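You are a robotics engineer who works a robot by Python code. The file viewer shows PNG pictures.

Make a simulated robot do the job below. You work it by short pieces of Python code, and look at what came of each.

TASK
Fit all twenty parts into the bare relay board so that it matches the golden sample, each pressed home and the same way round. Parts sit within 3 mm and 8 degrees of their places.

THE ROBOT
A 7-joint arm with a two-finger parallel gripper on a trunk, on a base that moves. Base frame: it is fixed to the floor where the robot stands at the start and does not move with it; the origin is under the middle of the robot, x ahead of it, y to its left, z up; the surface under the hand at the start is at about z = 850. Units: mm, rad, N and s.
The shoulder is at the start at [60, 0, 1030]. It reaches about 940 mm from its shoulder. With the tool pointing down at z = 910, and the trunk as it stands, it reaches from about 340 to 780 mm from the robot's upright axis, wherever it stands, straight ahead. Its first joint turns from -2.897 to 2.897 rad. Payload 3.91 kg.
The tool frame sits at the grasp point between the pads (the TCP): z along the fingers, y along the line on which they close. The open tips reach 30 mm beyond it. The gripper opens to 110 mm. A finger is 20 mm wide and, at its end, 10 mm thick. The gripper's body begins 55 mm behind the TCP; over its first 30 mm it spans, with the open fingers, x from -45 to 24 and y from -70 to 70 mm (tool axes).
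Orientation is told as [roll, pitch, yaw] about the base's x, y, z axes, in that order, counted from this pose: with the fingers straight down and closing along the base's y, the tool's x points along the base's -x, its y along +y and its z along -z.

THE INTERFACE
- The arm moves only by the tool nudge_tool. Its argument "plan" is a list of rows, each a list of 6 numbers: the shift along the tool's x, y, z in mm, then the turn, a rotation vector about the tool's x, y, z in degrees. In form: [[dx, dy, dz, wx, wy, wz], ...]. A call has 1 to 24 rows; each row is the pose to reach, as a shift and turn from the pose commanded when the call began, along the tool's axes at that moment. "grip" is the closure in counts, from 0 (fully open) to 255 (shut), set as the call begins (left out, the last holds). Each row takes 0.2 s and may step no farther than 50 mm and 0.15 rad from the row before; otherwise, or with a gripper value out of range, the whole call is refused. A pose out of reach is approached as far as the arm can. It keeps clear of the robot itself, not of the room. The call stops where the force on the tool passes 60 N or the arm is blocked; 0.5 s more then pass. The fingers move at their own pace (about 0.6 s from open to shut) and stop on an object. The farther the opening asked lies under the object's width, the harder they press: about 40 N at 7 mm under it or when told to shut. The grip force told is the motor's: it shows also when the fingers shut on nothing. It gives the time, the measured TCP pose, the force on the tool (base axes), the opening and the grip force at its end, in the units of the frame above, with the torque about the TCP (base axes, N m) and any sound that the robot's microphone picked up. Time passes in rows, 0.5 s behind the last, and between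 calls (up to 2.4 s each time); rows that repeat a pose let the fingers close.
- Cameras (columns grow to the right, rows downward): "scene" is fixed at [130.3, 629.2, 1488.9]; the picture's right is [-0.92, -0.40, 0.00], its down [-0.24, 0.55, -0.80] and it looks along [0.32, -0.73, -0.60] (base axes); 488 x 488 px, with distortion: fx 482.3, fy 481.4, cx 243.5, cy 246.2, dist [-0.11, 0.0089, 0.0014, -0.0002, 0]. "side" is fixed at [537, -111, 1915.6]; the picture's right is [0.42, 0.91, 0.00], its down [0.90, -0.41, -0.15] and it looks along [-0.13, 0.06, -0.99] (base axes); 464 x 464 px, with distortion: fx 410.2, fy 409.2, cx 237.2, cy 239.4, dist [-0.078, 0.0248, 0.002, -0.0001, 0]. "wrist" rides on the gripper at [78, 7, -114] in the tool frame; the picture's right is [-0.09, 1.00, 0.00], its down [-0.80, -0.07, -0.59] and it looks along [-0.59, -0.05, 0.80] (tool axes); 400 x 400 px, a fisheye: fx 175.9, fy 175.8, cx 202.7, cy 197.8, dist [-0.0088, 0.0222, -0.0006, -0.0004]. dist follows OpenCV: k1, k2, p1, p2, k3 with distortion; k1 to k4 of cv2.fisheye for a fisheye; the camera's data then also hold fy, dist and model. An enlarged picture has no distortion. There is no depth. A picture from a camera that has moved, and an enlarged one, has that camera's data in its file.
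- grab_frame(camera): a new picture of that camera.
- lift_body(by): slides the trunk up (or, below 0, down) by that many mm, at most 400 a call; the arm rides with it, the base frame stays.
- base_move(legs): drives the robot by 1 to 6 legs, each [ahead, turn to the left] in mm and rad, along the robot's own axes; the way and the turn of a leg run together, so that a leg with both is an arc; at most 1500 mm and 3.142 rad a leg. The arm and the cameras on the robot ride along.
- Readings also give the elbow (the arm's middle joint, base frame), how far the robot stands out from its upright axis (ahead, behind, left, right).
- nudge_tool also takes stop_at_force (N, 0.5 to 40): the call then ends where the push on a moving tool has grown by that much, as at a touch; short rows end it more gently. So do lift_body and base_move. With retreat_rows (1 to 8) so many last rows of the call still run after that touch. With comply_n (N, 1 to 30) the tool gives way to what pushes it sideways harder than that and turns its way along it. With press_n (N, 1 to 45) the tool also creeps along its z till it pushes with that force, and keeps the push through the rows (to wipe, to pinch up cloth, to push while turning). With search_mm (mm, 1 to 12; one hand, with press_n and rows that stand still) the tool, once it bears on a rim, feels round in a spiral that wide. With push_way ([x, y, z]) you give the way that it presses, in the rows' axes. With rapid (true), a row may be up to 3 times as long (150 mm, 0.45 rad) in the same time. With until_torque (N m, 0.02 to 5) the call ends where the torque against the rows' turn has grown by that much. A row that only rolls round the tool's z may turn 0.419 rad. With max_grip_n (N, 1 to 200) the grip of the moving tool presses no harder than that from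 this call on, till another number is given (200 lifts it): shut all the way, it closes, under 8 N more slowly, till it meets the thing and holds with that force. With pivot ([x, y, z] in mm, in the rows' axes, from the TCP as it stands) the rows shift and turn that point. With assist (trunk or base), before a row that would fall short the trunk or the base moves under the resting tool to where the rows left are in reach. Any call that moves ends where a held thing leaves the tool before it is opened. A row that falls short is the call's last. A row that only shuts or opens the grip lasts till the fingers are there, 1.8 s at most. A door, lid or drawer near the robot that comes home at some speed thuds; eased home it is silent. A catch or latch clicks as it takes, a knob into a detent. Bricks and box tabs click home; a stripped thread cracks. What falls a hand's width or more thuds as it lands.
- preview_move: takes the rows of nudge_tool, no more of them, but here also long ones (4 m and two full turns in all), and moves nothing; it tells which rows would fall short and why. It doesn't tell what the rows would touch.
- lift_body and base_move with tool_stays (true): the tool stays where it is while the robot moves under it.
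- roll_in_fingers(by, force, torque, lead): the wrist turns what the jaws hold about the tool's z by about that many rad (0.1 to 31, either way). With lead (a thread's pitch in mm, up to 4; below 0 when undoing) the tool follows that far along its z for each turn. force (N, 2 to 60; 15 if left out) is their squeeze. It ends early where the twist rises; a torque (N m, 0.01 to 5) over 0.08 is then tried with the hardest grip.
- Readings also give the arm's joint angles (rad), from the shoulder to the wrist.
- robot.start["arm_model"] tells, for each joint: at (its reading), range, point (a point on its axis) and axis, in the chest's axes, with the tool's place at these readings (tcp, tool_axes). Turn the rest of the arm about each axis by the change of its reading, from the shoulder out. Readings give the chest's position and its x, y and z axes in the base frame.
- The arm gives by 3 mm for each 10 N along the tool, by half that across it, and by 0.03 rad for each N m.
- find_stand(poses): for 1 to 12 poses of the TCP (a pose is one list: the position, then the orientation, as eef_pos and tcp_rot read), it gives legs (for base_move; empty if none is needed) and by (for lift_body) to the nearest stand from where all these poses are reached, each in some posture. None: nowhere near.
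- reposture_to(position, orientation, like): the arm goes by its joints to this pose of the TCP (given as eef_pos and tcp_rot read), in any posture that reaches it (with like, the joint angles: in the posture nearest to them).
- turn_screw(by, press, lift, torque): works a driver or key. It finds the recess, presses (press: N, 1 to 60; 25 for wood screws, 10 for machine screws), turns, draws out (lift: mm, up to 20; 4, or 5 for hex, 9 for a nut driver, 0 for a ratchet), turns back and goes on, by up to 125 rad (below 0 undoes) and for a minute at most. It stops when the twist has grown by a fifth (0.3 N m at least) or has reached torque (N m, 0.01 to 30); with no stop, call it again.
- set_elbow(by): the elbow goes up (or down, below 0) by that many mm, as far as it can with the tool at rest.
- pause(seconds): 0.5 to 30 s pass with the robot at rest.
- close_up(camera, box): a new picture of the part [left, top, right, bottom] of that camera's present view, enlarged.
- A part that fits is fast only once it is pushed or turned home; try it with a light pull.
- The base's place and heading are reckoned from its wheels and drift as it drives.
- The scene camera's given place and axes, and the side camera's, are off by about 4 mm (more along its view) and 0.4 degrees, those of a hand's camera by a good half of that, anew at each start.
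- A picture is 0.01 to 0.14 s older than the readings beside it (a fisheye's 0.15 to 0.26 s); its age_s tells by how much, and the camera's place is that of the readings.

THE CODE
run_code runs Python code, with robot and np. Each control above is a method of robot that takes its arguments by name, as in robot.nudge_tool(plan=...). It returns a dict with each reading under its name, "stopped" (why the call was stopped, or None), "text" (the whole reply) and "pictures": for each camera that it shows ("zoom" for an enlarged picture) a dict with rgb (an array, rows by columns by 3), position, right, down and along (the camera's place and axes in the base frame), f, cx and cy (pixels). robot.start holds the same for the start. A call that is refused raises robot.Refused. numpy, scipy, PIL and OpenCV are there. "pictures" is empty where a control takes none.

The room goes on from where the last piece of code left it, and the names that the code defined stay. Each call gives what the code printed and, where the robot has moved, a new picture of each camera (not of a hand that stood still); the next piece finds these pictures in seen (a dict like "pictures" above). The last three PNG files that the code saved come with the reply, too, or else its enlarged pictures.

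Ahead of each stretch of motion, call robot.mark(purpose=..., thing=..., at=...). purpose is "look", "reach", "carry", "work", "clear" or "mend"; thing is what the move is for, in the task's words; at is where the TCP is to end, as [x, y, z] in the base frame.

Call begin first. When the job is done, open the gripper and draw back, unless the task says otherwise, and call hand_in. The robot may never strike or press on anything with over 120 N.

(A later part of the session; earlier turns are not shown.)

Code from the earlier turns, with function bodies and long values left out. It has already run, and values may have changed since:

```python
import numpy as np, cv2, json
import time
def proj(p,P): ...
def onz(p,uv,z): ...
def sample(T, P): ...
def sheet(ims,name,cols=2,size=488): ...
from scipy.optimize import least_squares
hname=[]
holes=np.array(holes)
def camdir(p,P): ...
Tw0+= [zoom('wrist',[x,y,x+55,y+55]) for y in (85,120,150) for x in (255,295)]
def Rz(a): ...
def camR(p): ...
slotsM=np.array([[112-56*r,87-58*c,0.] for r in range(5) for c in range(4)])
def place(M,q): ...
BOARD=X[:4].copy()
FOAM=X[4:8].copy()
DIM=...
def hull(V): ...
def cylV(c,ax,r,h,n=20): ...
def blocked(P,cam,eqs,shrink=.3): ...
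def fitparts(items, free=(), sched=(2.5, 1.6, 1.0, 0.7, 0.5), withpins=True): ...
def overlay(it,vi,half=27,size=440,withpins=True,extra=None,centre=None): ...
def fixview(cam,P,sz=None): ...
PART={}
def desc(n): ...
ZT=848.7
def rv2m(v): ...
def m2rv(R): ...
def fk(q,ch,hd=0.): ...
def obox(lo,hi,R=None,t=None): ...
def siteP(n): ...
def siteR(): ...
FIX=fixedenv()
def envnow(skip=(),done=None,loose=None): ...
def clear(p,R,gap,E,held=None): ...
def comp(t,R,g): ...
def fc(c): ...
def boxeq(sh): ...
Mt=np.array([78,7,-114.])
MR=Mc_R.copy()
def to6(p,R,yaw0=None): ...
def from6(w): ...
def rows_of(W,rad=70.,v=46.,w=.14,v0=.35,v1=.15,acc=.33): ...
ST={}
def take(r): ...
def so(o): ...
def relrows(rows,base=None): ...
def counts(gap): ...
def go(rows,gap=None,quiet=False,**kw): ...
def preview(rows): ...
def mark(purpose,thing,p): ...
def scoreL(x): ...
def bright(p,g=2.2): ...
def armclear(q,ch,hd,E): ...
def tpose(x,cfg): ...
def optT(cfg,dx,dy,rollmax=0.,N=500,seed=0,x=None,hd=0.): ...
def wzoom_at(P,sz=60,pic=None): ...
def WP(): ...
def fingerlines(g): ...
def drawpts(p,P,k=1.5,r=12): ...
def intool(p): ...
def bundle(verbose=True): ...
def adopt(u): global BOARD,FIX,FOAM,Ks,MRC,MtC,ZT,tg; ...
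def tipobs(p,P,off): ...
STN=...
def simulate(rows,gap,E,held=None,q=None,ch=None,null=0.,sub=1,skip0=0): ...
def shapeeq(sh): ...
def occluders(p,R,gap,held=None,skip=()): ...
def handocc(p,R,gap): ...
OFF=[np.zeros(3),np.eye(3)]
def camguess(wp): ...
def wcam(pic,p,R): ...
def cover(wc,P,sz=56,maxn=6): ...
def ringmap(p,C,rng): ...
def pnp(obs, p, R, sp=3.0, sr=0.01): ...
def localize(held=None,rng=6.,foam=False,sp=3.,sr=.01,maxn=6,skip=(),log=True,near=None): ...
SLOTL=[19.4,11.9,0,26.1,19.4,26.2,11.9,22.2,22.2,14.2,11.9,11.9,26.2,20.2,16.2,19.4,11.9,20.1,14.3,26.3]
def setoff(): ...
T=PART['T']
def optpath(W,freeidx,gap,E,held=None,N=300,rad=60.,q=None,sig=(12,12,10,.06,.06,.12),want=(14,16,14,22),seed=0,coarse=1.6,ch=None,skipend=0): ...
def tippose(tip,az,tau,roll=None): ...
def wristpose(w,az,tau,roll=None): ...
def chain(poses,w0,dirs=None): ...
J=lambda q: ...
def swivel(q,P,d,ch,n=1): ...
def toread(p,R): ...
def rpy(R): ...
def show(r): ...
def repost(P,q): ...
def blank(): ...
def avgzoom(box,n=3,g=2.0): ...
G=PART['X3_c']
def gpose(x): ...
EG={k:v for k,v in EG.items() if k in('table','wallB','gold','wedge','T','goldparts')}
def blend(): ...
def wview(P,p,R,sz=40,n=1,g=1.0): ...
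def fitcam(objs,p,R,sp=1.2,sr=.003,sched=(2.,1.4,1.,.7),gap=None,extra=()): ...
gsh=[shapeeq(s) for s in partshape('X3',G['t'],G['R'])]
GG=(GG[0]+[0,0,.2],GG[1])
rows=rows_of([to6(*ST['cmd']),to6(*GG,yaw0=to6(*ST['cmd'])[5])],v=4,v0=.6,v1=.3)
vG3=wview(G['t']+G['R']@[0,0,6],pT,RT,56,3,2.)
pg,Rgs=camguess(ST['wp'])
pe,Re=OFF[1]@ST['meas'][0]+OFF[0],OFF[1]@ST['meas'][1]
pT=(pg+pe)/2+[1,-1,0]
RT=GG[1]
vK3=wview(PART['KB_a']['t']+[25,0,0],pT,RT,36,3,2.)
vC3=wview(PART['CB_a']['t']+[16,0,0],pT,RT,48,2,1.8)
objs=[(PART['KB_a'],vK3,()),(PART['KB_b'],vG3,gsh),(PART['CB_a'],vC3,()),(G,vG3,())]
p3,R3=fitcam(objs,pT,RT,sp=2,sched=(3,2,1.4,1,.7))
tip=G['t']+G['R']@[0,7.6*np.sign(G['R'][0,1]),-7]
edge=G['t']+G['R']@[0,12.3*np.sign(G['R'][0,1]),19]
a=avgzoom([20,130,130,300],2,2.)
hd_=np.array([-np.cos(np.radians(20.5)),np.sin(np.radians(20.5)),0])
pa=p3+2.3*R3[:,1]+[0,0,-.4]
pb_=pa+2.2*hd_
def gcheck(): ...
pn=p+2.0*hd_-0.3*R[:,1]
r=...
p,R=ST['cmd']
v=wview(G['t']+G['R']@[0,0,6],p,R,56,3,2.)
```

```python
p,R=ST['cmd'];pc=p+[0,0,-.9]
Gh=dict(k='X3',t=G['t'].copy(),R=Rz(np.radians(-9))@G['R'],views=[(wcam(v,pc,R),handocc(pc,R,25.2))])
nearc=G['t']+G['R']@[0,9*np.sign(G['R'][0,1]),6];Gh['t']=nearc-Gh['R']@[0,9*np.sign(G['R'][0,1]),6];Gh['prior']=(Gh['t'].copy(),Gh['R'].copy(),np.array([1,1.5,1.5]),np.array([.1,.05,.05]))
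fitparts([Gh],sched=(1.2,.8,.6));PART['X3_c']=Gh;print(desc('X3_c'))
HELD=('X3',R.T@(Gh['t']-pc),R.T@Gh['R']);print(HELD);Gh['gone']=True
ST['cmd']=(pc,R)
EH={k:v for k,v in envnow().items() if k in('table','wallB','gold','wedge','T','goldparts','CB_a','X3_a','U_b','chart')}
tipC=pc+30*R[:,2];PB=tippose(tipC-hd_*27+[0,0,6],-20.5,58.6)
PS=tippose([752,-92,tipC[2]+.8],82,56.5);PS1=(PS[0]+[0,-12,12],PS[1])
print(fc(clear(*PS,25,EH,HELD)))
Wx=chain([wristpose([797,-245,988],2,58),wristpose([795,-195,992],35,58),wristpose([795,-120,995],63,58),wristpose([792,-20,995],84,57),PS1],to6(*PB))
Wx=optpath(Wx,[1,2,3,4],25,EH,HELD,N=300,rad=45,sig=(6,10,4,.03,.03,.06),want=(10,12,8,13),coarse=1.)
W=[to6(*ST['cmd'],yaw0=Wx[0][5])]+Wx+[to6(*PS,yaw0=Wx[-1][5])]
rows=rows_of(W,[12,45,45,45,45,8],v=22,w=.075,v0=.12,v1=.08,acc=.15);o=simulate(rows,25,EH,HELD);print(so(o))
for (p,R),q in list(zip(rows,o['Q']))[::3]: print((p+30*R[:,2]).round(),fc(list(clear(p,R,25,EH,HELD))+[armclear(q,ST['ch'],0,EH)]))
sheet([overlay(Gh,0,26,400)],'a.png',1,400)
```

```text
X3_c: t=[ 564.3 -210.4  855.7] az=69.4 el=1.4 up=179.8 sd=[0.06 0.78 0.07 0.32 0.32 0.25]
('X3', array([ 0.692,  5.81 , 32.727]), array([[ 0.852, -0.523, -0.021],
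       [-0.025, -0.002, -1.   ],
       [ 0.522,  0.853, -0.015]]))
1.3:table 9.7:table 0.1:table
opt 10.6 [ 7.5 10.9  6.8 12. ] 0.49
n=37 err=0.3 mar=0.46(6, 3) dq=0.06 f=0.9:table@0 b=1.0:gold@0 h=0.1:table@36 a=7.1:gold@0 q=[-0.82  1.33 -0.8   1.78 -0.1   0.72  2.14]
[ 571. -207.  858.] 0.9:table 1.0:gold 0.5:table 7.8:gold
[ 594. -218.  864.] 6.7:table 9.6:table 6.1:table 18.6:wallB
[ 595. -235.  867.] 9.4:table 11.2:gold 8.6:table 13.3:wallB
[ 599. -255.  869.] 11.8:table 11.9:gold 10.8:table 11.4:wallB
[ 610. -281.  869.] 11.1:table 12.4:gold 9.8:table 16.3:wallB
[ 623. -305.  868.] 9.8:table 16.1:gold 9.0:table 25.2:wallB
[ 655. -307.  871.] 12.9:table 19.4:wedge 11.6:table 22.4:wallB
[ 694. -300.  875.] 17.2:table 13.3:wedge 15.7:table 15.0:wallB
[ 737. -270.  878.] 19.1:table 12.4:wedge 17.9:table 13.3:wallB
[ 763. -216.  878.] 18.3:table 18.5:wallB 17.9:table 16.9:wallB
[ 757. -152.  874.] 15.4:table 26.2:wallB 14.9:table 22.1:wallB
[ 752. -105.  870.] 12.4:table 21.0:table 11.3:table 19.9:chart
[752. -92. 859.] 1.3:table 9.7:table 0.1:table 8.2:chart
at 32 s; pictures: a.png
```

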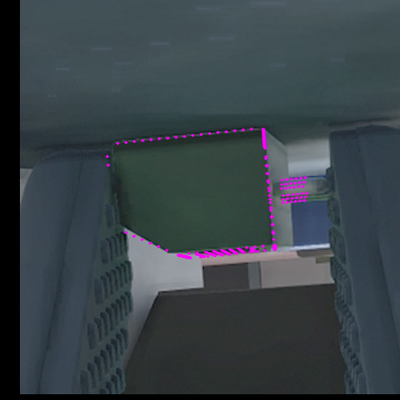

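```python
PS=tippose([750,-102,tipC[2]+1.6],77,56.5);PS1=(PS[0]+[2,-14,12],PS[1])
W=[to6(*ST['cmd'],yaw0=Wx[0][5])]+Wx[:-2]+[to6(*wristpose([792,-30,993],81,57),yaw0=Wx[-1][5]),to6(*PS1,yaw0=Wx[-1][5]),to6(*PS,yaw0=Wx[-1][5])]
rows=rows_of(W,[12,45,45,45,45,8],v=22,w=.075,v0=.12,v1=.08,acc=.15);o=simulate(rows,25,EH,HELD);print(so(o));print(so(simulate(rows[4:-3],25,EH,HELD,q=o['Q'][3])),fc([armclear(o['q'],ST['ch'],0,EH)]))
mark('carry','green terminal, out from under the golden sample',PS[0])
r=go(rows)
ST['wp']=WP();p,R=ST['cmd'];Gh['t'],Gh['R']=comp(p,R,HELD[1:]);v=wview(Gh['t']+Gh['R']@[0,0,6],p,R,56,1,1.5)
Gh['views']=[(v,handocc(p,R,25.2)),(fixview('scene',Gh['t'],48),())]
sheet([overlay(Gh,0,26,400),overlay(Gh,1,30,400)],'a.png',2,400)
```

```text
n=37 err=0.3 mar=0.46(6, 3) dq=0.06 f=0.9:table@0 b=0.9:gold@0 h=0.5:table@0 a=7.1:gold@0 q=[-0.77  1.33 -0.79  1.74 -0.08  0.79  2.15]
n=30 err=0.3 mar=0.48(6, 0) dq=0.06 f=7.4:table@0 b=9.3:wedge@20 h=6.7:table@0 a=10.3:wallB@29 q=[-0.76  1.31 -0.81  1.75 -0.09  0.77  2.13] 11.7:wallB
t=36.2 pos=[ 671.  -289.2  891.5] d=[0.4 1.  3. ] dr=[-0.13  0.18  0.18] F=[0.4, 0.5, 0.3] gap=25.2 gf=15.2 q=[-0.26  1.31 -0.84  1.7   0.04  0.85  2.11] ch=1167.2  {"joints allow a turn about the tool's z of": [1.571, -5.934]}
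t=40.1 pos=[755.3 -77.2 877. ] d=[-0.3  0.4  1.1] dr=[-0.18 -0.02  0.25] F=[1.1, 0.2, 0.8] gap=25.2 gf=15.1 q=[-0.78  1.33 -0.8   1.74 -0.08  0.78  2.14] ch=1167.7  {"joints allow a turn about the tool's z of": [1.571, -5.934]}
at 40 s; pictures: scene, wrist, side, a.png
```

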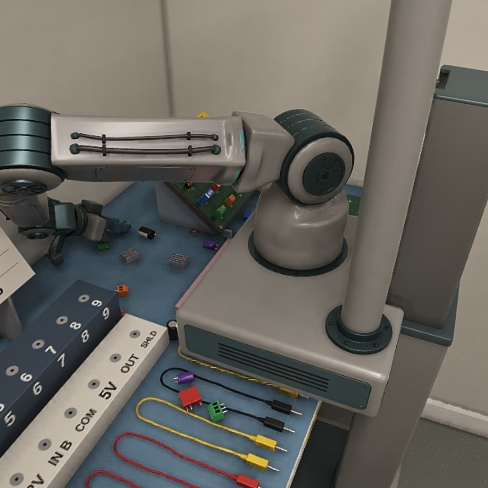

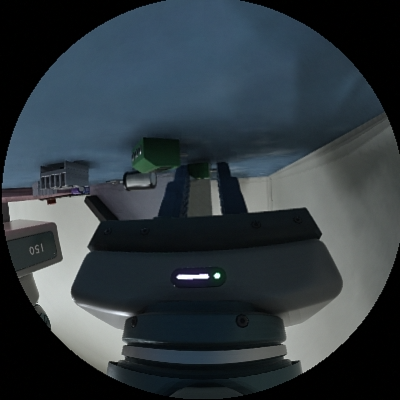

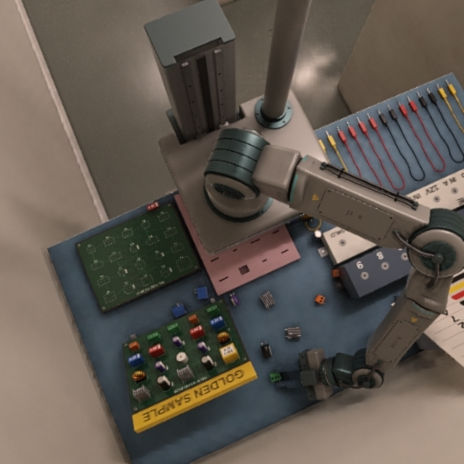

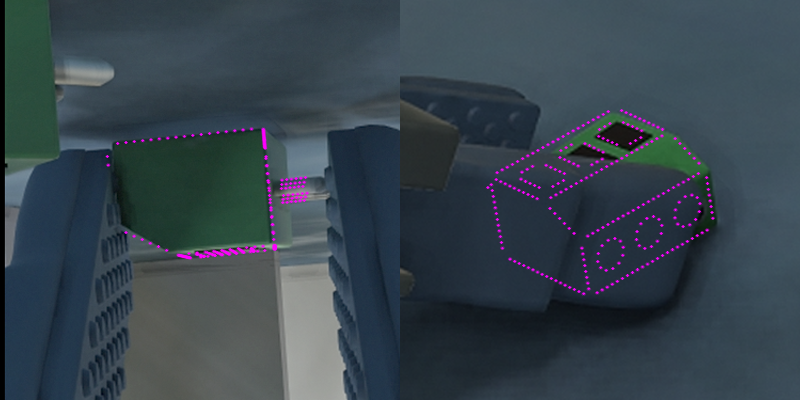

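```python
G=PART['X3_c'];G['gone']=False;G['t'][2]=ZT+7;HELD=None
T['t']=np.array([589.5,-337.2,ZT+7]);T['R']=Rz(np.radians(10-90))
EH={k:v for k,v in envnow().items() if k in('table','wallB','gold','wedge','T','goldparts','CB_a','X3_a','X3_c','U_b','chart')};EH0={k:v for k,v in EH.items() if k!='T'}
for x in([14,57,10,3,0],[15,58,11,3,0],[15,57.5,10,2,0]):
    P=tpose(x,'F');print(x,fc(clear(*P,44,EH)),{k:round(clear(*P,44,{k:v})[1][0],1) for k,v in EH.items() if k in('table','gold','wedge')},(P[0]-205*P[1][:,2]).round())
GT=tpose([15,57.5,10,3,0],'F')
p,R=ST['cmd'];w0=to6(p,R)
Wy=chain([(p+[0,6,28],R),wristpose([792,-45,1010],80,56),wristpose([793,-122,1008],64,56.5),wristpose([793,-176,1002],47,57),wristpose([792,-215,999],35,57),wristpose([789,-252,995],24,57.3),GT],w0)
Wy=optpath(Wy,[2,3,4,5,6],46,EH,N=250,rad=35,sig=(6,10,4,.03,.03,.06),want=(8,12,8,14),coarse=.9)
rows=rows_of(Wy,[12,35,35,35,35,25],v=26,w=.085,v0=.2,v1=.08,acc=.15);o=simulate(rows,46,EH);print(so(o))
print([ (fc(list(clear(p,R,46,EH))+[armclear(q,ST['ch'],0,EH)])) for (p,R),q in list(zip(rows,o['Q']))[2::3]])
blank()
```

```text
[14, 57, 10, 3, 0] 7.4:T 8.5:gold {'table': 15.5, 'gold': 8.5, 'wedge': 9.6} [ 784. -289.  994.]
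[15, 58, 11, 3, 0] 7.2:T 9.0:gold {'table': 13.2, 'gold': 9.0, 'wedge': 11.1} [ 785. -285.  991.]
[15, 57.5, 10, 2, 0] 7.2:T 8.3:gold {'table': 13.8, 'gold': 8.3, 'wedge': 10.7} [ 783. -285.  992.]
opt 8.1 [ 8.2  9.  99.  12.3] 0.67
n=26 err=0.3 mar=0.67(2, 25) dq=0.07 f=7.0:table@0 b=9.0:gold@25 a=11.6:wallB@0 q=[-0.    1.39 -0.83  1.5   0.15  1.21  2.19]
['16.2:X3_c 21.1:wallB 12.4:wallB', '24.4:table 23.2:wallB 15.3:wallB', '17.9:table 15.5:wedge 19.2:wallB', '20.6:table 13.1:wedge 14.8:wallB', '16.1:table 15.8:wallB 13.7:wallB', '8.8:table 20.3:wallB 16.9:wallB', '8.8:table 16.4:gold 17.3:wallB', '8.1:T 10.3:gold 21.8:wallB']
at 40 s; pictures: none, as the robot has not moved
```

```python
mark('clear','green terminal',ST['cmd'][0]+[0,6,28])
r=go([ST['cmd']]*2+rows[:10],gap=46)
mark('reach','transformer T1',GT[0])
r=go(rows[10:])
pT,RT=blend();v=wview(T['t']+[0,0,10],pT,RT,66,2,2.)
T['views']=[(v,handocc(pT,RT,46))];T['prior']=(T['t'].copy(),T['R'].copy(),np.array([2,2,1.5]),np.array([.005,.005,.05]))
o1=overlay(T,0,30,450);fitparts([T],sched=(1.5,1,.7));print(desc('T'),RT.T@(T['t']+[0,0,10]-pT))
sheet([o1,overlay(T,0,30,450)],'a.png',2,450)
```

```text
t=43.4 pos=[ 751.5 -234.3  893.7] d=[-0.4  2.3 -0.7] dr=[0.08 0.05 0.31] F=[0.1, 0.1, 0.3] gap=46.3 gf=0.0 q=[-0.49  1.29 -0.86  1.8  -0.12  0.51  2.03] ch=1166.7  {"joints allow a turn about the tool's z of": [1.92, -5.76]}
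t=47.1 pos=[ 616.7 -329.1  882.3] d=[-0.1  0.8  0.3] dr=[ 0.22  0.03 -0.06] F=[0.5, -0.8, -0.1] gap=46.3 gf=0.0 q=[-0.01  1.39 -0.84  1.51  0.16  1.21  2.17] ch=1166.7  {"joints allow a turn about the tool's z of": [1.396, -6.109]}
T: t=[ 588.8 -337.4  856. ] az=-90.6 el=89.7 up=171.0 sd=[0.09 0.51 0.09 0.28 0.22 0.65] [-0.781 -0.007 32.074]
at 47 s; pictures: scene, wrist, side, a.png
```

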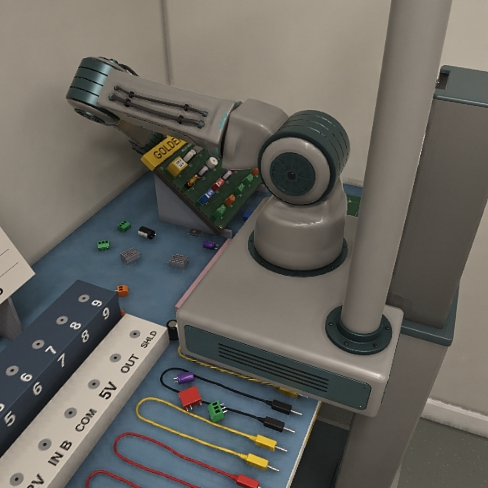

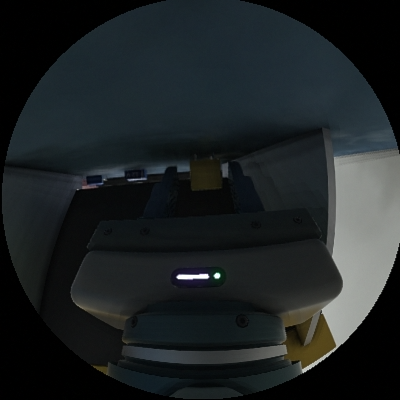

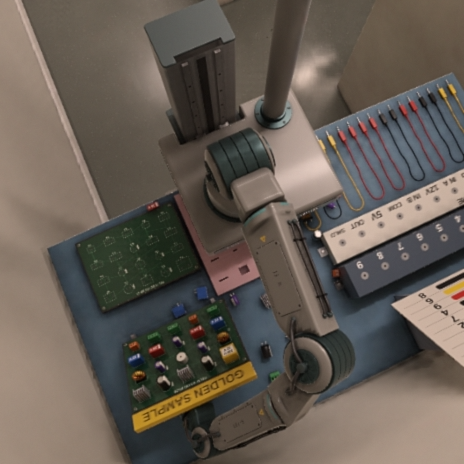

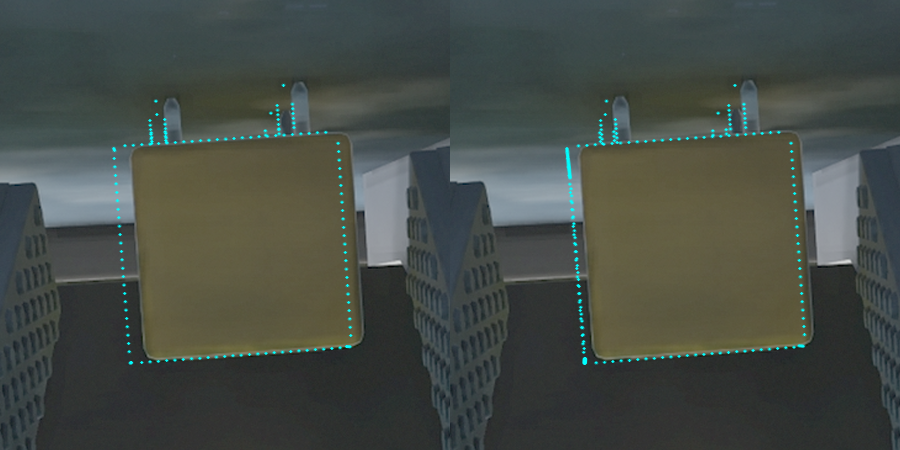

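```python
r=go([ST['cmd']],gap=0,max_grip_n=200)
ST['wp']=WP();p,R=ST['cmd']
T['R']=Rz(np.radians(15-90));T['t']=np.array([588.8,-337.4,ZT+7]);T['t']-=R[:,1]*(R[:,1]@(T['t']-p))
v=wview(T['t']+[0,0,10],p,R,66,2,2.);T['views']=[(v,handocc(p,R,27))];T['prior']=(T['t'].copy(),T['R'].copy(),np.array([.3,2,1.5]),np.array([.02,.005,.005]))
fitparts([T],sched=(1.5,1,.7));HELD=('T',R.T@(T['t']-p),R.T@T['R']);T['gone']=True;print(HELD)
EH={k:v for k,v in envnow().items() if k in('table','wallB','gold','wedge','goldparts','CB_a','X3_a','X3_c','U_b','chart')}
Wz=chain([wristpose([790,-262,999],21,57.5),wristpose([793,-215,1003],35,57),wristpose([793,-176,1006],47,57),wristpose([793,-122,1010],64,56.5),wristpose([788,-30,1045],86,56),wristpose([765,110,1120],90,55),wristpose([745,120,1215],90,55)],to6(p,R))
Wz=optpath(Wz,[2,3,4,5,6],27,EH,HELD,N=250,rad=35,sig=(6,10,6,.03,.03,.06),want=(10,12,10,15),coarse=1.)
rows=rows_of(Wz,[15,35,35,35,45,45],v=32,w=.1,v0=.12,v1=.3,acc=.2);o=simulate(rows,27,EH,HELD);print(so(o))
print([ (fc(list(clear(p,R,27,EH,HELD))+[armclear(q,ST['ch'],0,EH)])) for (p,R),q in list(zip(rows,o['Q']))[1::3]])
sheet([overlay(T,0,30,400)],'a.png',1,400)
```

```text
t=47.7 pos=[ 616.9 -329.4  882.4] d=[0.1 0.5 0.4] dr=[ 0.16  0.13 -0.02] F=[0.8, -0.7, 1.3] gap=26.1 gf=40.3 q=[-0.01  1.39 -0.84  1.51  0.16  1.21  2.17] ch=1166.7  {'mean force': [-0.02, -0.53, 0.49], "joints allow a turn about the tool's z of": [1.396, -6.109]}
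('T', array([ 6.095,  0.067, 38.463]), array([[ 0.   ,  0.561, -0.828],
       [ 1.   ,  0.003,  0.002],
       [ 0.003, -0.828, -0.561]]))
opt 10.7 [14.1  9.7  5.6 15.3] 0.57
n=24 err=0.2 mar=0.57(4, 23) dq=0.08 f=9.7:table@0 b=9.0:gold@0 h=1.1:table@0 a=15.1:wallB@4 q=[-1.08  0.86 -1.1   1.99 -0.29  0.82  1.9 ]
['12.1:table 9.3:gold 3.5:table 20.5:wallB', '21.7:table 14.5:gold 13.6:table 14.5:wallB', '24.3:table 22.0:gold 16.1:table 21.8:wallB', '30.8:table 14.8:wedge 22.4:table 17.4:wallB', '46.2:wedge 20.8:wallB 45.2:table 16.1:wallB', '45.1:gold 22.9:wallB 60.0:None 27.5:wallB', '46.9:gold 38.4:wallB 47.8:gold 45.3:wallB', '60.0:None 53.8:wallB 60.0:None 60.9:wallB']
at 48 s; pictures: scene, wrist, side, a.png
```

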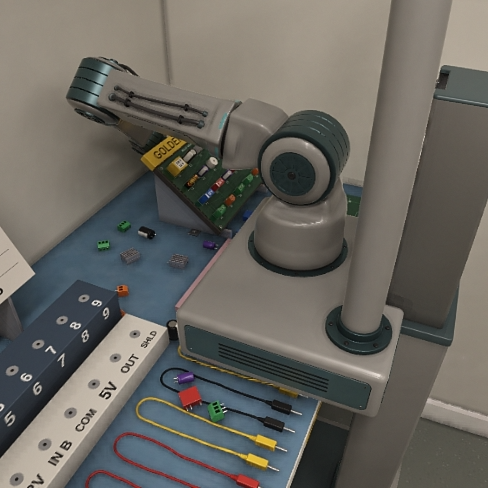

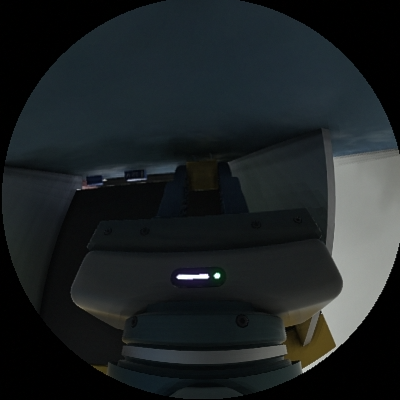

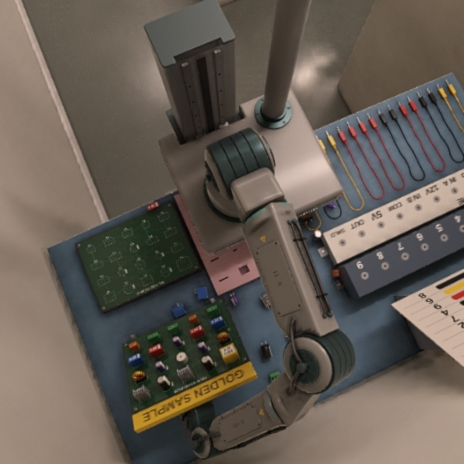

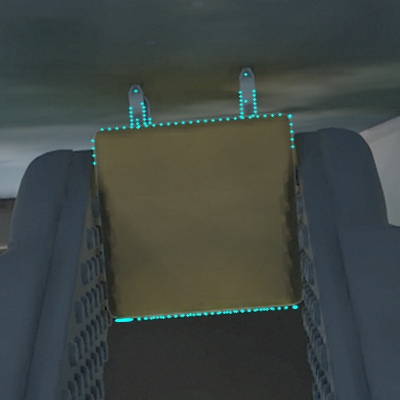

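```python
mark('carry','transformer T1',rows[-1][0])
r=go(rows)
p,R=ST['cmd'];print(p,[fc(clear(p-[d,0,0],R,27,envnow(),HELD)) for d in(0,80,160,260)])
if r['stopped'] is None and 24<r['finger_gap']<28:
    mark('carry','transformer T1',p-[262,0,0])
    ch0=ST['ch'].copy();r=robot.base_move(legs=[[-262,0]]);take(r);show(r);ST['cmd']=(p+ST['ch']-ch0,R);BASE=2
    pt,Rt=localize(HELD,rng=10,foam=True,sp=6)
blank()
```

```text
t=53.0 pos=[ 745.8  -46.4 1099.4] d=[0.8 1.5 2. ] dr=[-0.    0.16 -0.02] F=[0.2, 0.3, -0.8] gap=26.1 gf=40.0 q=[-1.07  0.85 -1.09  1.99 -0.3   0.83  1.91] ch=1167.6  {"joints allow a turn about the tool's z of": [2.269, -5.585]}
[ 745.     -47.926 1097.417] ['60.0:None 55.9:wallB 60.0:None', '60.0:None 60.0:None 60.0:None', '60.0:None 60.0:None 60.0:None', '60.0:None 60.0:None 60.0:None']
{'clock': 55.1, 'eef_pos': [488.0, -46.5, 1098.1], 'force': [-0.2, 0.1, -1.0], 'finger_gap': 26.1, 'joint angles': [-1.07, 0.85, -1.086, 1.99, -0.302, 0.834, 1.909], 'chest position': [-13.4, -0.7, 1167.7], 'robot x, y, heading': [-16.9, 1.3, -0.002], 'stopped': None}
loc holes 43/49 slots 2/7 rms=0.18 true=[ 488.72  -47.12 1097.32] -guess=[ 3.    1.24 -1.56] [ 0.11  0.13 -0.08] -cmd=[ 0.42  1.5  -0.2 ] [ 0.15  0.2  -0.53] sd=[0.2  0.15 0.21]
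at 55 s; pictures: scene, wrist, side
```

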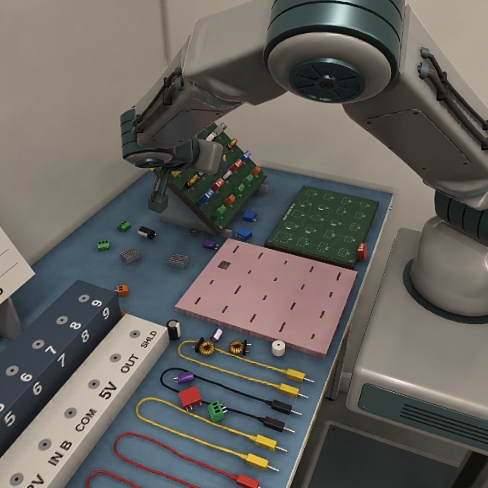

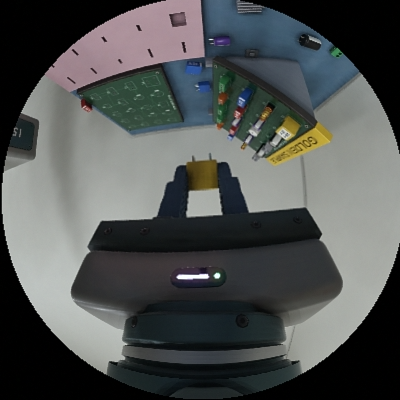

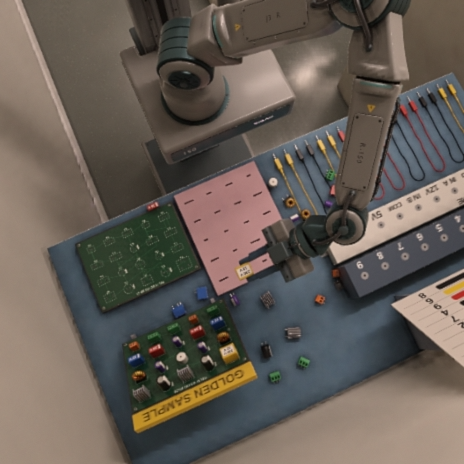

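```python
u=bundle();adopt(u)
OFF[0]=np.zeros(3);OFF[1]=np.eye(3)
pt,Rt=localize(HELD,rng=6,foam=True,log=False);setoff();ST['cmd']=(pt,Rt)
def inhand(k,held,p,R,cams=('side','scene'),prior=(np.array([1.,1,1]),np.array([.04,.04,.04])),sched=(1.6,1.1,.8,.6),g=1.3,sz=None):
    t,Rp=comp(p,R,held[1:]);c=t+Rp@[0,0,(DIM[k].get('h',26)-7)/2];occ=handocc(p,R,ST['gap']+.6)
    V=[(wview(c,p,R,sz or (56 if k in('T','U','CB','K','L') else 44),1,g),occ)]
    if cams:
        E=envnow();O=[shapeeq(s) for n,v in E.items() if n not in('table','wallB','wallR','wallL','leads') for s in v]
        Pj=fk(ST['q'],ST['ch'],ST['hd'])[2]
        for a,b,rr in((Pj[1],Pj[3],62),(Pj[3],Pj[5],48),(Pj[5],p-100*R[:,2],50),(Pj[0],Pj[1]+[0,0,50],75)):
            d=(b-a)/np.linalg.norm(b-a);O.append(hull(cylV(a-d*35,d,rr,np.linalg.norm(b-a)+(70 if rr!=50 else 35),10)))
        O.append(boxeq(obox([-13]*3,[13]*3,R@MR,p+R@[85,7,-125])))
        for cm in cams: V.append((fixview(cm,c,56),occ+O))
    it=dict(k=k,t=t,R=Rp,views=V,prior=(t.copy(),Rp.copy(),*prior));fitparts([it],sched=sched)
    h=(k,R.T@(it['t']-p),R.T@it['R']);print('inhand d',(Rp.T@(it['t']-t)).round(2),np.degrees(m2rv(Rp.T@it['R'])).round(2),'sd',it['sd'].round(2));return h,it
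h,it=inhand('T',HELD,pt,Rt);print(h)
sheet([overlay(it,i,26,440) for i in range(3)],'a.png',3,440)
```

```text
board [ 324.753 -300.513  865.846   -0.001] [0.439 0.452 0.42  0.001] 
foam [358.586 -33.555 861.413  -0.001] 
mount [ 1.213 -0.768 -2.853 -0.093  0.004 -0.008] [0.276 0.3   0.394 0.058 0.055 0.081] 
bases [[-1.359 -1.166  0.078  0.007  0.002 -0.097]
 [ 0.839  0.621 -0.294  0.005  0.024 -0.152]] 
stations [[ 0.463 -0.135  0.059  0.027  0.015 -0.139]
 [-0.461  0.225  0.62   0.025  0.226 -0.026]
 [-0.376  0.004 -0.018  0.013 -0.015 -0.082]
 [ 0.373 -0.007  0.235  0.114  0.182  0.088]
 [ 0.002  0.001 -0.818  0.041  0.014 -0.002]] rms 0.4648274580889467
shift [-0.222 -0.227  0.567] [0.    0.    0.038]
loc holes 40/49 rms=0.37 true=[ 488.2   -47.09 1098.4 ] -guess=[ 0.51 -0.51 -0.82] [ 0.06 -0.05 -0.16] -cmd=[-0.1   1.54  0.88] [ 0.1   0.01 -0.5 ] sd=[0.21 0.18 0.24]
inhand d [0.08 1.36 0.03] [ 0.26 -0.14  0.01] sd [0.04 0.07 0.04 0.14 0.17 0.25]
('T', array([ 6.831,  0.147, 37.32 ]), array([[-0.002,  0.557, -0.831],
       [ 1.   ,  0.003, -0.001],
       [ 0.002, -0.831, -0.557]]))
at 55 s; pictures: a.png
```

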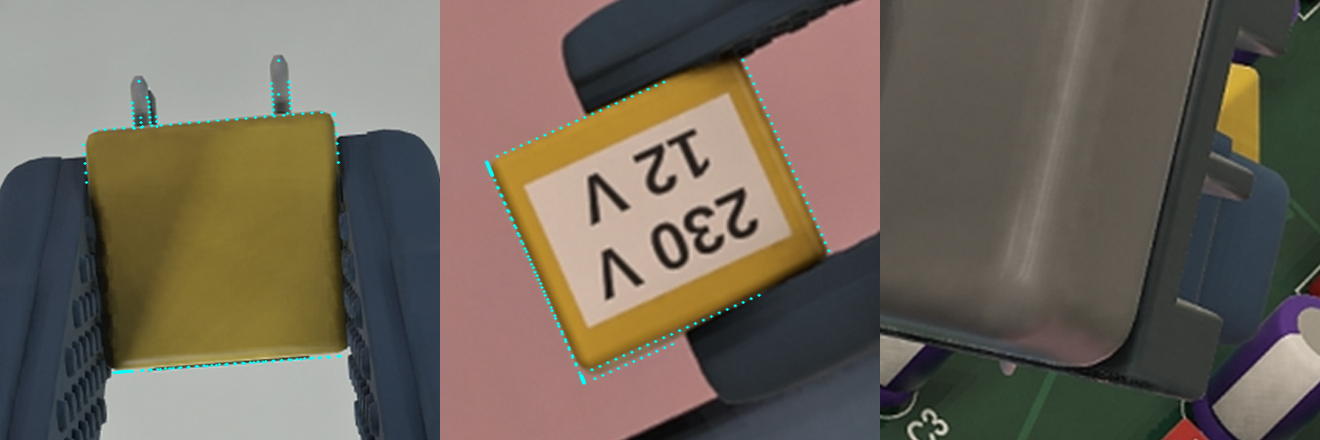

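```python
HELD=h
def target(s,held,dz=0.,flip=False):
    Rs=siteR()@(Rz(np.pi) if flip else np.eye(3));R=Rs@held[2].T;return siteP(s)+[0,0,dz]-R@held[1],R
E=envnow();print(fc(clear(*target('T1',HELD,-1),27,E)))
HV=target('T1',HELD,12)
W=chain([(HV[0]+[10,15,70],HV[1]),HV],to6(*ST['cmd']))
rows=rows_of(W,60);o=simulate(rows,27,E,HELD);print(so(o))
mark('carry','transformer T1',target('T1',HELD)[0])
r=go(rows)
pt,Rt=localize(HELD,rng=3,foam=True,sp=1.5,sr=.003)
h,it=inhand('T',HELD,pt,Rt);print('part - site',it['t']-siteP('T1'),np.degrees(m2rv(it['R']@siteR().T)))
def holesof(s): return place(holes[[i for i,n in enumerate(hname) if n==s]],BOARD)
sheet([overlay(it,i,30,440,extra=holesof('T1'),centre=it['t']) for i in range(3)],'a.png',3,440)
```

```text
0.4:board 14.5:foam
n=8 err=0.3 mar=0.27(4, 5) dq=0.14 f=13.4:board@7 b=27.5:foam@7 h=5.0:board@7 a=102.1:foam@7 q=[-0.86  1.32 -0.91  2.27 -0.24  0.15  2.14]
t=57.7 pos=[ 394.2 -170.8  907.7] d=[ 2.  -1.4  3.4] dr=[-0.04  0.19  0.56] F=[-0.3, -0.2, -0.5] gap=26.1 gf=40.2 q=[-0.86  1.31 -0.92  2.27 -0.2   0.14  2.09] ch=1167.7  {"joints allow a turn about the tool's z of": [2.269, -6.109]}
no landmarks; guess [ 394.3 -170.5  906.4]
inhand d [-0.08  0.31 -0.35] [ 1.03 -2.25  0.24] sd [0.04 0.09 0.07 0.25 0.18 0.26]
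part - site [ 1.938 -0.786 13.782] [ 1.026 -2.096  0.262]
at 58 s; pictures: scene, wrist, side, a.png
```

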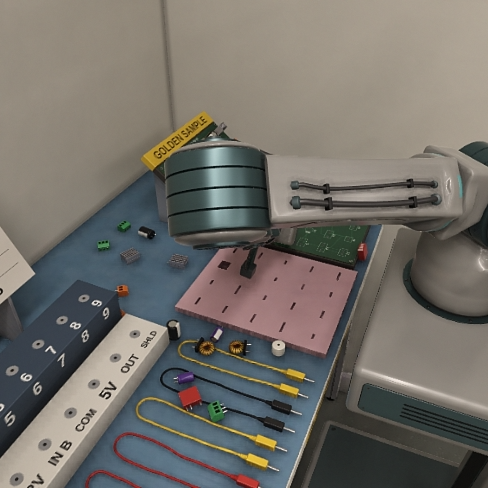

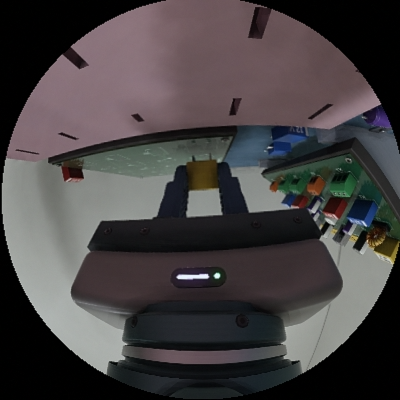

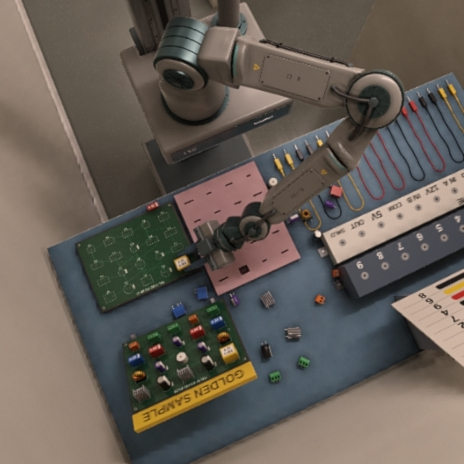

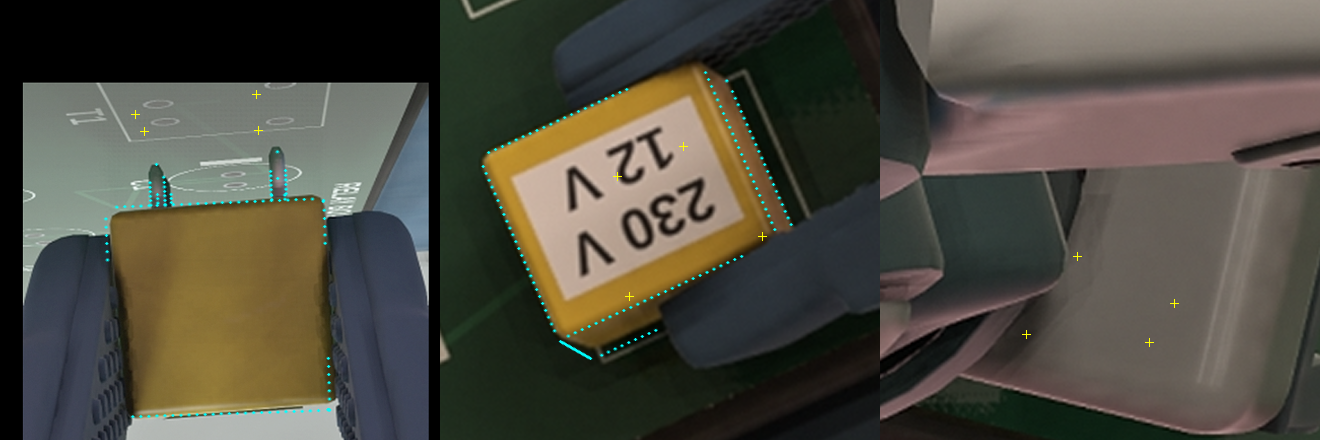

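```python
lib=r'''
TS=8.;TX0,TY0=100.,140.
def mktemplates():
    global TPL
    s=STN[0];R=s['Rc']@MR.T;p=s['pc']-R@Mt;idx=list(s['H']);p,R,_,_=pnp([(place(holes[idx],BOARD),np.array([s['H'][i][1] for i in idx]),.05)],p,R,10,.05)
    xs=np.arange(int(2*TX0*TS))/TS-TX0;ys=np.arange(int(2*TY0*TS))/TS-TY0;X_,Y_=np.meshgrid(xs,ys,indexing='ij')
    P=place(np.c_[X_.ravel(),Y_.ravel(),np.zeros(X_.size)],BOARD).reshape(*X_.shape,3);im=sample([wcam(t,p,R) for t in Tw0[:6]],P)[...,0].astype(np.float32)
    b=np.clip((im-75)/110,0,1);b[(X_<-86)|(X_>92)|(abs(Y_)>124)]=0;b[(X_<-84)&(Y_>70)]=0
    F_=cv2.goodFeaturesToTrack(cv2.GaussianBlur(b,(0,0),3),260,.08,8*TS,blockSize=15)[:,0]
    fb=np.c_[F_[:,1]/TS-TX0,F_[:,0]/TS-TY0,np.zeros(len(F_))]
    xs=np.arange(int(2*140*TS))/TS-140;ys=np.arange(int(2*115*TS))/TS-115;X_,Y_=np.meshgrid(xs,ys,indexing='ij');f=np.zeros(X_.shape,np.float32);ff=[]
    for i,(x,y,_) in enumerate(slotsM):
        if i==2: continue
        f-=(np.clip((2.15-abs(X_-x))*TS+.5,0,1)*np.clip((SLOTL[i]/2-abs(Y_-y))*TS+.5,0,1)).astype(np.float32);ff+=[[x,y+s_*(SLOTL[i]/2-1),0] for s_ in(1,-1)]
    TPL={'board':(b,TX0,TY0,fb),'foam':(f,140,115,np.array(ff))}
def rendertpl(v,nm,ss=3):
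    t,x0,y0,_=TPL[nm];q=BOARD if nm=='board' else FOAM;Hh,Ww=v['rgb'].shape[:2];Rc=np.array([v['right'],v['down'],v['along']]);B=Rz(q[3])
    A=np.c_[B[:,1]/TS,B[:,0]/TS,q[:3]-x0*B[:,0]-y0*B[:,1]-v['position']];K=np.array([[v['f']*ss,0,(v['cx']+.5)*ss-.5],[0,v['f']*ss,(v['cy']+.5)*ss-.5],[0,0,1]])
    im=cv2.warpPerspective(t,K@Rc@A,(Ww*ss,Hh*ss),flags=cv2.INTER_LINEAR);return cv2.resize(im,(Ww,Hh),interpolation=cv2.INTER_AREA)
def hp(a,s=7): return cv2.GaussianBlur(a,(0,0),.8)-cv2.GaussianBlur(a,(0,0),s)
def matchtile(v,nm,P,O,rng):
    # returns world points, camera directions and 2x2 weights
    if '_hp' not in v: v['_hp']=hp(np.sqrt(v['rgb'][...,0].astype(np.float32)+4))
    I=v['_hp'];Tm=hp(rendertpl(v,nm));uv=proj(v,P);dist=(P-v['position'])@v['along'];out=[];n=I.shape[0]
    for Pi,u_,d in zip(P,uv,dist):
        if d<10: continue
        sc=v['f']/d;el=max((v['position'][2]-Pi[2])/np.linalg.norm(v['position']-Pi),.02);h=int(np.clip(4.2*sc,8,34));r=int(np.ceil(rng*sc))+2;x,y=int(round(u_[0])),int(round(u_[1]))
        if min(x,y)<h+2 or max(x,y)>n-h-3: continue
        c=onz(v,[[x+a*h,y+b*h] for a in(-1,0,1) for b in(-1,0,1)],Pi[2]);dd=c-Pi;dd*=np.minimum(1,14/np.maximum(np.linalg.norm(dd,axis=1),1e-6))[:,None]
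        if blocked(Pi+dd+[0,0,.2],v['position'],O,-.4).any(): continue
        t=Tm[y-h:y+h+1,x-h:x+h+1]
        if t.std()<.01: continue
        x0,y0=max(0,x-h-r),max(0,y-h-r);m=cv2.matchTemplate(I[y0:y+h+r+1,x0:x+h+r+1],t,cv2.TM_CCOEFF_NORMED);i,j=np.unravel_index(m.argmax(),m.shape)
        if m[i,j]<.62 or i in(0,m.shape[0]-1) or j in(0,m.shape[1]-1): continue
        g=np.array([m[i,j+1]-m[i,j-1],m[i+1,j]-m[i-1,j]])/2;xy=(m[i+1,j+1]-m[i+1,j-1]-m[i-1,j+1]+m[i-1,j-1])/4
        Hs=-np.array([[m[i,j+1]-2*m[i,j]+m[i,j-1],xy],[xy,m[i+1,j]-2*m[i,j]+m[i-1,j]]]);w,V=np.linalg.eigh(Hs)
        if w[0]<=0: continue
        o=np.clip(np.linalg.solve(Hs,g),-1,1);q=u_+[x0+j+h+o[0]-x,y0+i+h+o[1]-y]
        Wm=(V*np.sqrt(w/w[1])).T/max(.35,(.06 if nm=='board' else .15)*sc)*m[i,j]**2
        out.append((Pi,q,Wm))
    return out
def localize(held=None,rng=3.5,foam=True,sp=1.5,sr=.004,maxn=5,skip=(),log=True,start=None,quiet=False):
    wp=WP();ST['wp']=wp;pg,Rgs=camguess(wp);p,R=start or ST['cmd'];p0_,R0_=p,R;wc=wcam(wp,p,R);O=occluders(p,R,ST['gap'],held,skip);TT=[]
    for nm,q,mx in(('board',BOARD,maxn),('foam',FOAM,3 if foam else 0)):
        P=place(TPL[nm][3],q);d=P-wc['position'];el=-d[:,2]/np.linalg.norm(d,axis=1)
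        m=(camdir(wc,P)[:,2]>np.cos(np.radians(60)))&(el>.085)&~blocked(P+[0,0,.3],wc['position'],O+([boxeq(FIX['board'][0])] if nm=='foam' else []),-.1 if nm=='foam' else -1.5)
        if m.sum()>=2 and mx: TT+=[(nm,t,P[m]) for t in cover(wc,P[m],64,mx)]
    n=0
    for it,rg in enumerate((rng,1.2,.7)):
        M=[]
        for nm,t,P in TT:
            v=wcam(t,p,R);o=matchtile(v,nm,P,O,rg);t['_hp']=v['_hp']
            if o: M.append((nm,t,np.array([a[0] for a in o]),np.array([a[1] for a in o]),np.array([a[2] for a in o])))
        n=sum(len(a[2]) for a in M)
        if n<3: break
        def f(x):
            pp=p0_+x[:3];RR=rv2m(x[3:])@R0_;return np.concatenate([x[:3]/sp,x[3:]/sr]+[np.einsum('nij,nj->ni',W,proj(wcam(t,pp,RR),P)-q).ravel() for _,t,P,q,W in M])
        x=np.r_[p-p0_,m2rv(R@R0_.T)]
        for loss,fs in((('soft_l1',2.),('cauchy',4.),('cauchy',1.5)) if it==0 else (('cauchy',1.5),)):
            s=least_squares(f,x,x_scale=[1,1,1,.01,.01,.01],loss=loss,f_scale=fs);x=s.x
        p=p0_+x[:3];R=rv2m(x[3:])@R0_
    if n<3:
        p,R=blend();ST['true']=(p,R);ST['locsd']=np.ones(3);print('no landmarks; blend',p.round(1));return p,R
    sd=np.sqrt(np.diag(np.linalg.inv(s.jac.T@s.jac)));ST['true']=(p,R);ST['locsd']=sd[:3];ST['M']=M
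    if not quiet: print(f"loc n={sum(len(a[2]) for a in M if a[0]=='board')}+{sum(len(a[2]) for a in M if a[0]=='foam')} med={np.median(abs(s.fun[6:])):.2f} -guess={(p-pg).round(1)} {np.degrees(m2rv(R@Rgs.T)).round(2)} -cmd={(p-ST['cmd'][0]).round(2)} {np.degrees(m2rv(R@ST['cmd'][1].T)).round(2)} sd={sd[:3].round(2)}")
    if log: LOC.append(dict(base=BASE,ch=ST['ch'],pc=wp['position'],Rc=camR(wp),eef=ST['meas'],q=ST['q'],cmd=ST['cmd'],true=(p,R),sd=sd,mount=(MtC,MRC)))
    return p,R
'''
open('lib6.py','w').write(lib);exec(lib);LOC=[];mktemplates();print(len(TPL['board'][3]))
t=time.time();pt,Rt=localize(HELD);print(time.time()-t)
L=[]
for nm,t_,P,q,W_ in ST['M']:
    v=wcam(t_,pt,Rt);im=v['rgb'].copy();tp=abs(rendertpl(v,nm));im[...,2]=np.clip(im[...,2]*(1-tp*.8),0,255)
    for a,b in zip(q,proj(v,P)): cv2.circle(im,tuple(int(round(x)) for x in a),3,(255,0,0),1)
    L.append(im)
sheet(L[:6],'a.png',3,400)
```

```text
124
loc n=74+7 med=0.21 -guess=[-3.2  0.   1.4] [-0.05 -0.   -0.03] -cmd=[-1.14 -1.05  3.49] [-0.05  0.15 -0.01] sd=[0.06 0.17 0.06]
6.496270656585693
at 58 s; pictures: a.png
```

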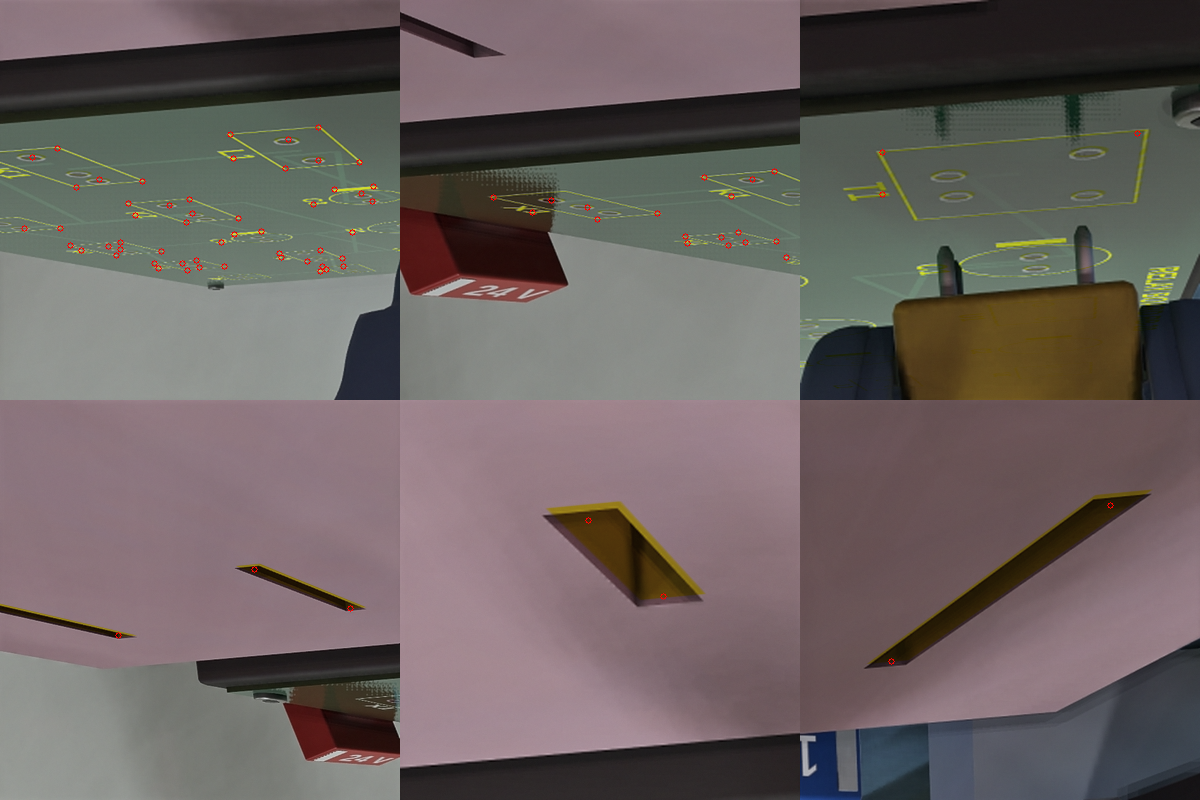

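```python
FOAM[2]=BOARD[2]-4.0;ZT=BOARD[2]-16.1
FIX['table']=[obox([203,-520,800],[860,720,ZT])];FIX['foam']=[obox([214,-151,840],[503,85,FOAM[2]])]
pt,Rt=localize(HELD,start=(pt,Rt),rng=1.5)
h,it=inhand('T',HELD,pt,Rt,cams=('side',));print('part - site',it['t']-siteP('T1'),np.degrees(m2rv(it['R']@siteR().T)))
sheet([overlay(it,i,30,500,extra=holesof('T1'),centre=it['t']) for i in range(2)],'a.png',2,500)
```

```text
loc n=76+7 med=0.21 -guess=[-3.2 -0.1  1.4] [-0.02  0.01 -0.06] -cmd=[-1.11 -1.2   3.49] [-0.02  0.17 -0.04] sd=[0.06 0.14 0.05]
inhand d [ 0.13  0.56 -0.36] [1.33 0.49 0.56] sd [0.05 0.1  0.09 0.3  0.33 0.29]
part - site [-1.077 -0.65  15.138] [1.309 0.661 0.524]
at 58 s; pictures: a.png
```

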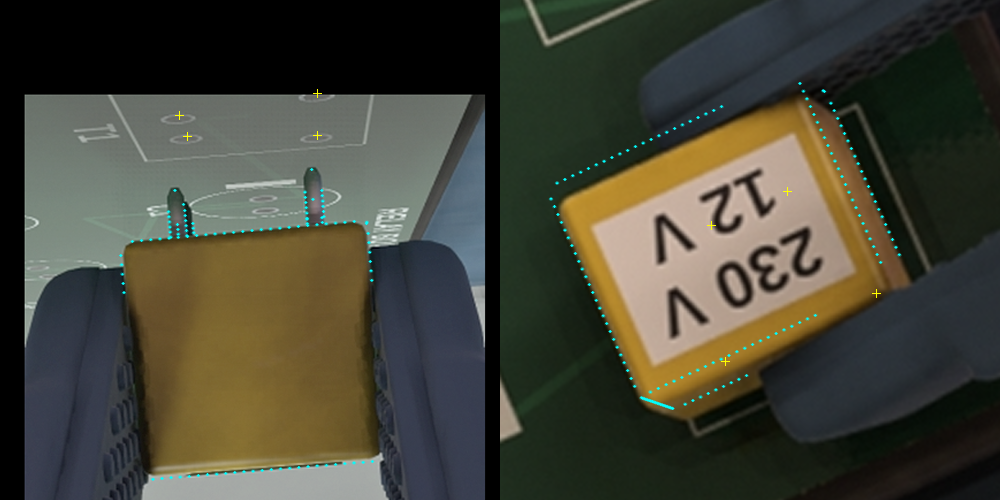

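```python
print(ST['wp']['age_s'])
r=robot.pause(seconds=.5);take(r);show(r);print(ST['meas'][0]-ST['cmd'][0],np.degrees(m2rv(ST['meas'][1]@ST['cmd'][1].T)))
pt,Rt=localize(HELD,rng=4)
h,it=inhand('T',HELD,pt,Rt,cams=('side',));print('part - site',it['t']-siteP('T1'),np.degrees(m2rv(it['R']@siteR().T)))
sheet([overlay(it,i,30,500,extra=holesof('T1'),centre=it['t']) for i in range(2)],'a.png',2,500)
```

```text
0.215
{'clock': 58.2, 'eef_pos': [394.0, -170.8, 907.8], 'force': [0.0, 0.5, -0.2], 'finger_gap': 26.1, 'joint angles': [-0.859, 1.314, -0.922, 2.274, -0.202, 0.143, 2.094], 'chest position': [-13.2, -0.8, 1167.7], 'robot x, y, heading': [-17.0, 1.3, -0.0], 'stopped': None}
[ 1.784 -1.401  3.501] [-0.041  0.187  0.556]
loc n=71+7 med=0.19 -guess=[-1.6 -0.4  1. ] [-0.01 -0.02 -0.05] -cmd=[ 0.33 -1.51  3.18] [-0.02  0.14 -0.02] sd=[0.06 0.16 0.05]
inhand d [ 0.2   0.81 -0.45] [1.69 0.7  0.9 ] sd [0.04 0.09 0.08 0.29 0.19 0.25]
part - site [ 0.447 -0.715 14.74 ] [1.665 0.843 0.873]
at 58 s; pictures: scene, wrist, side, a.png
```

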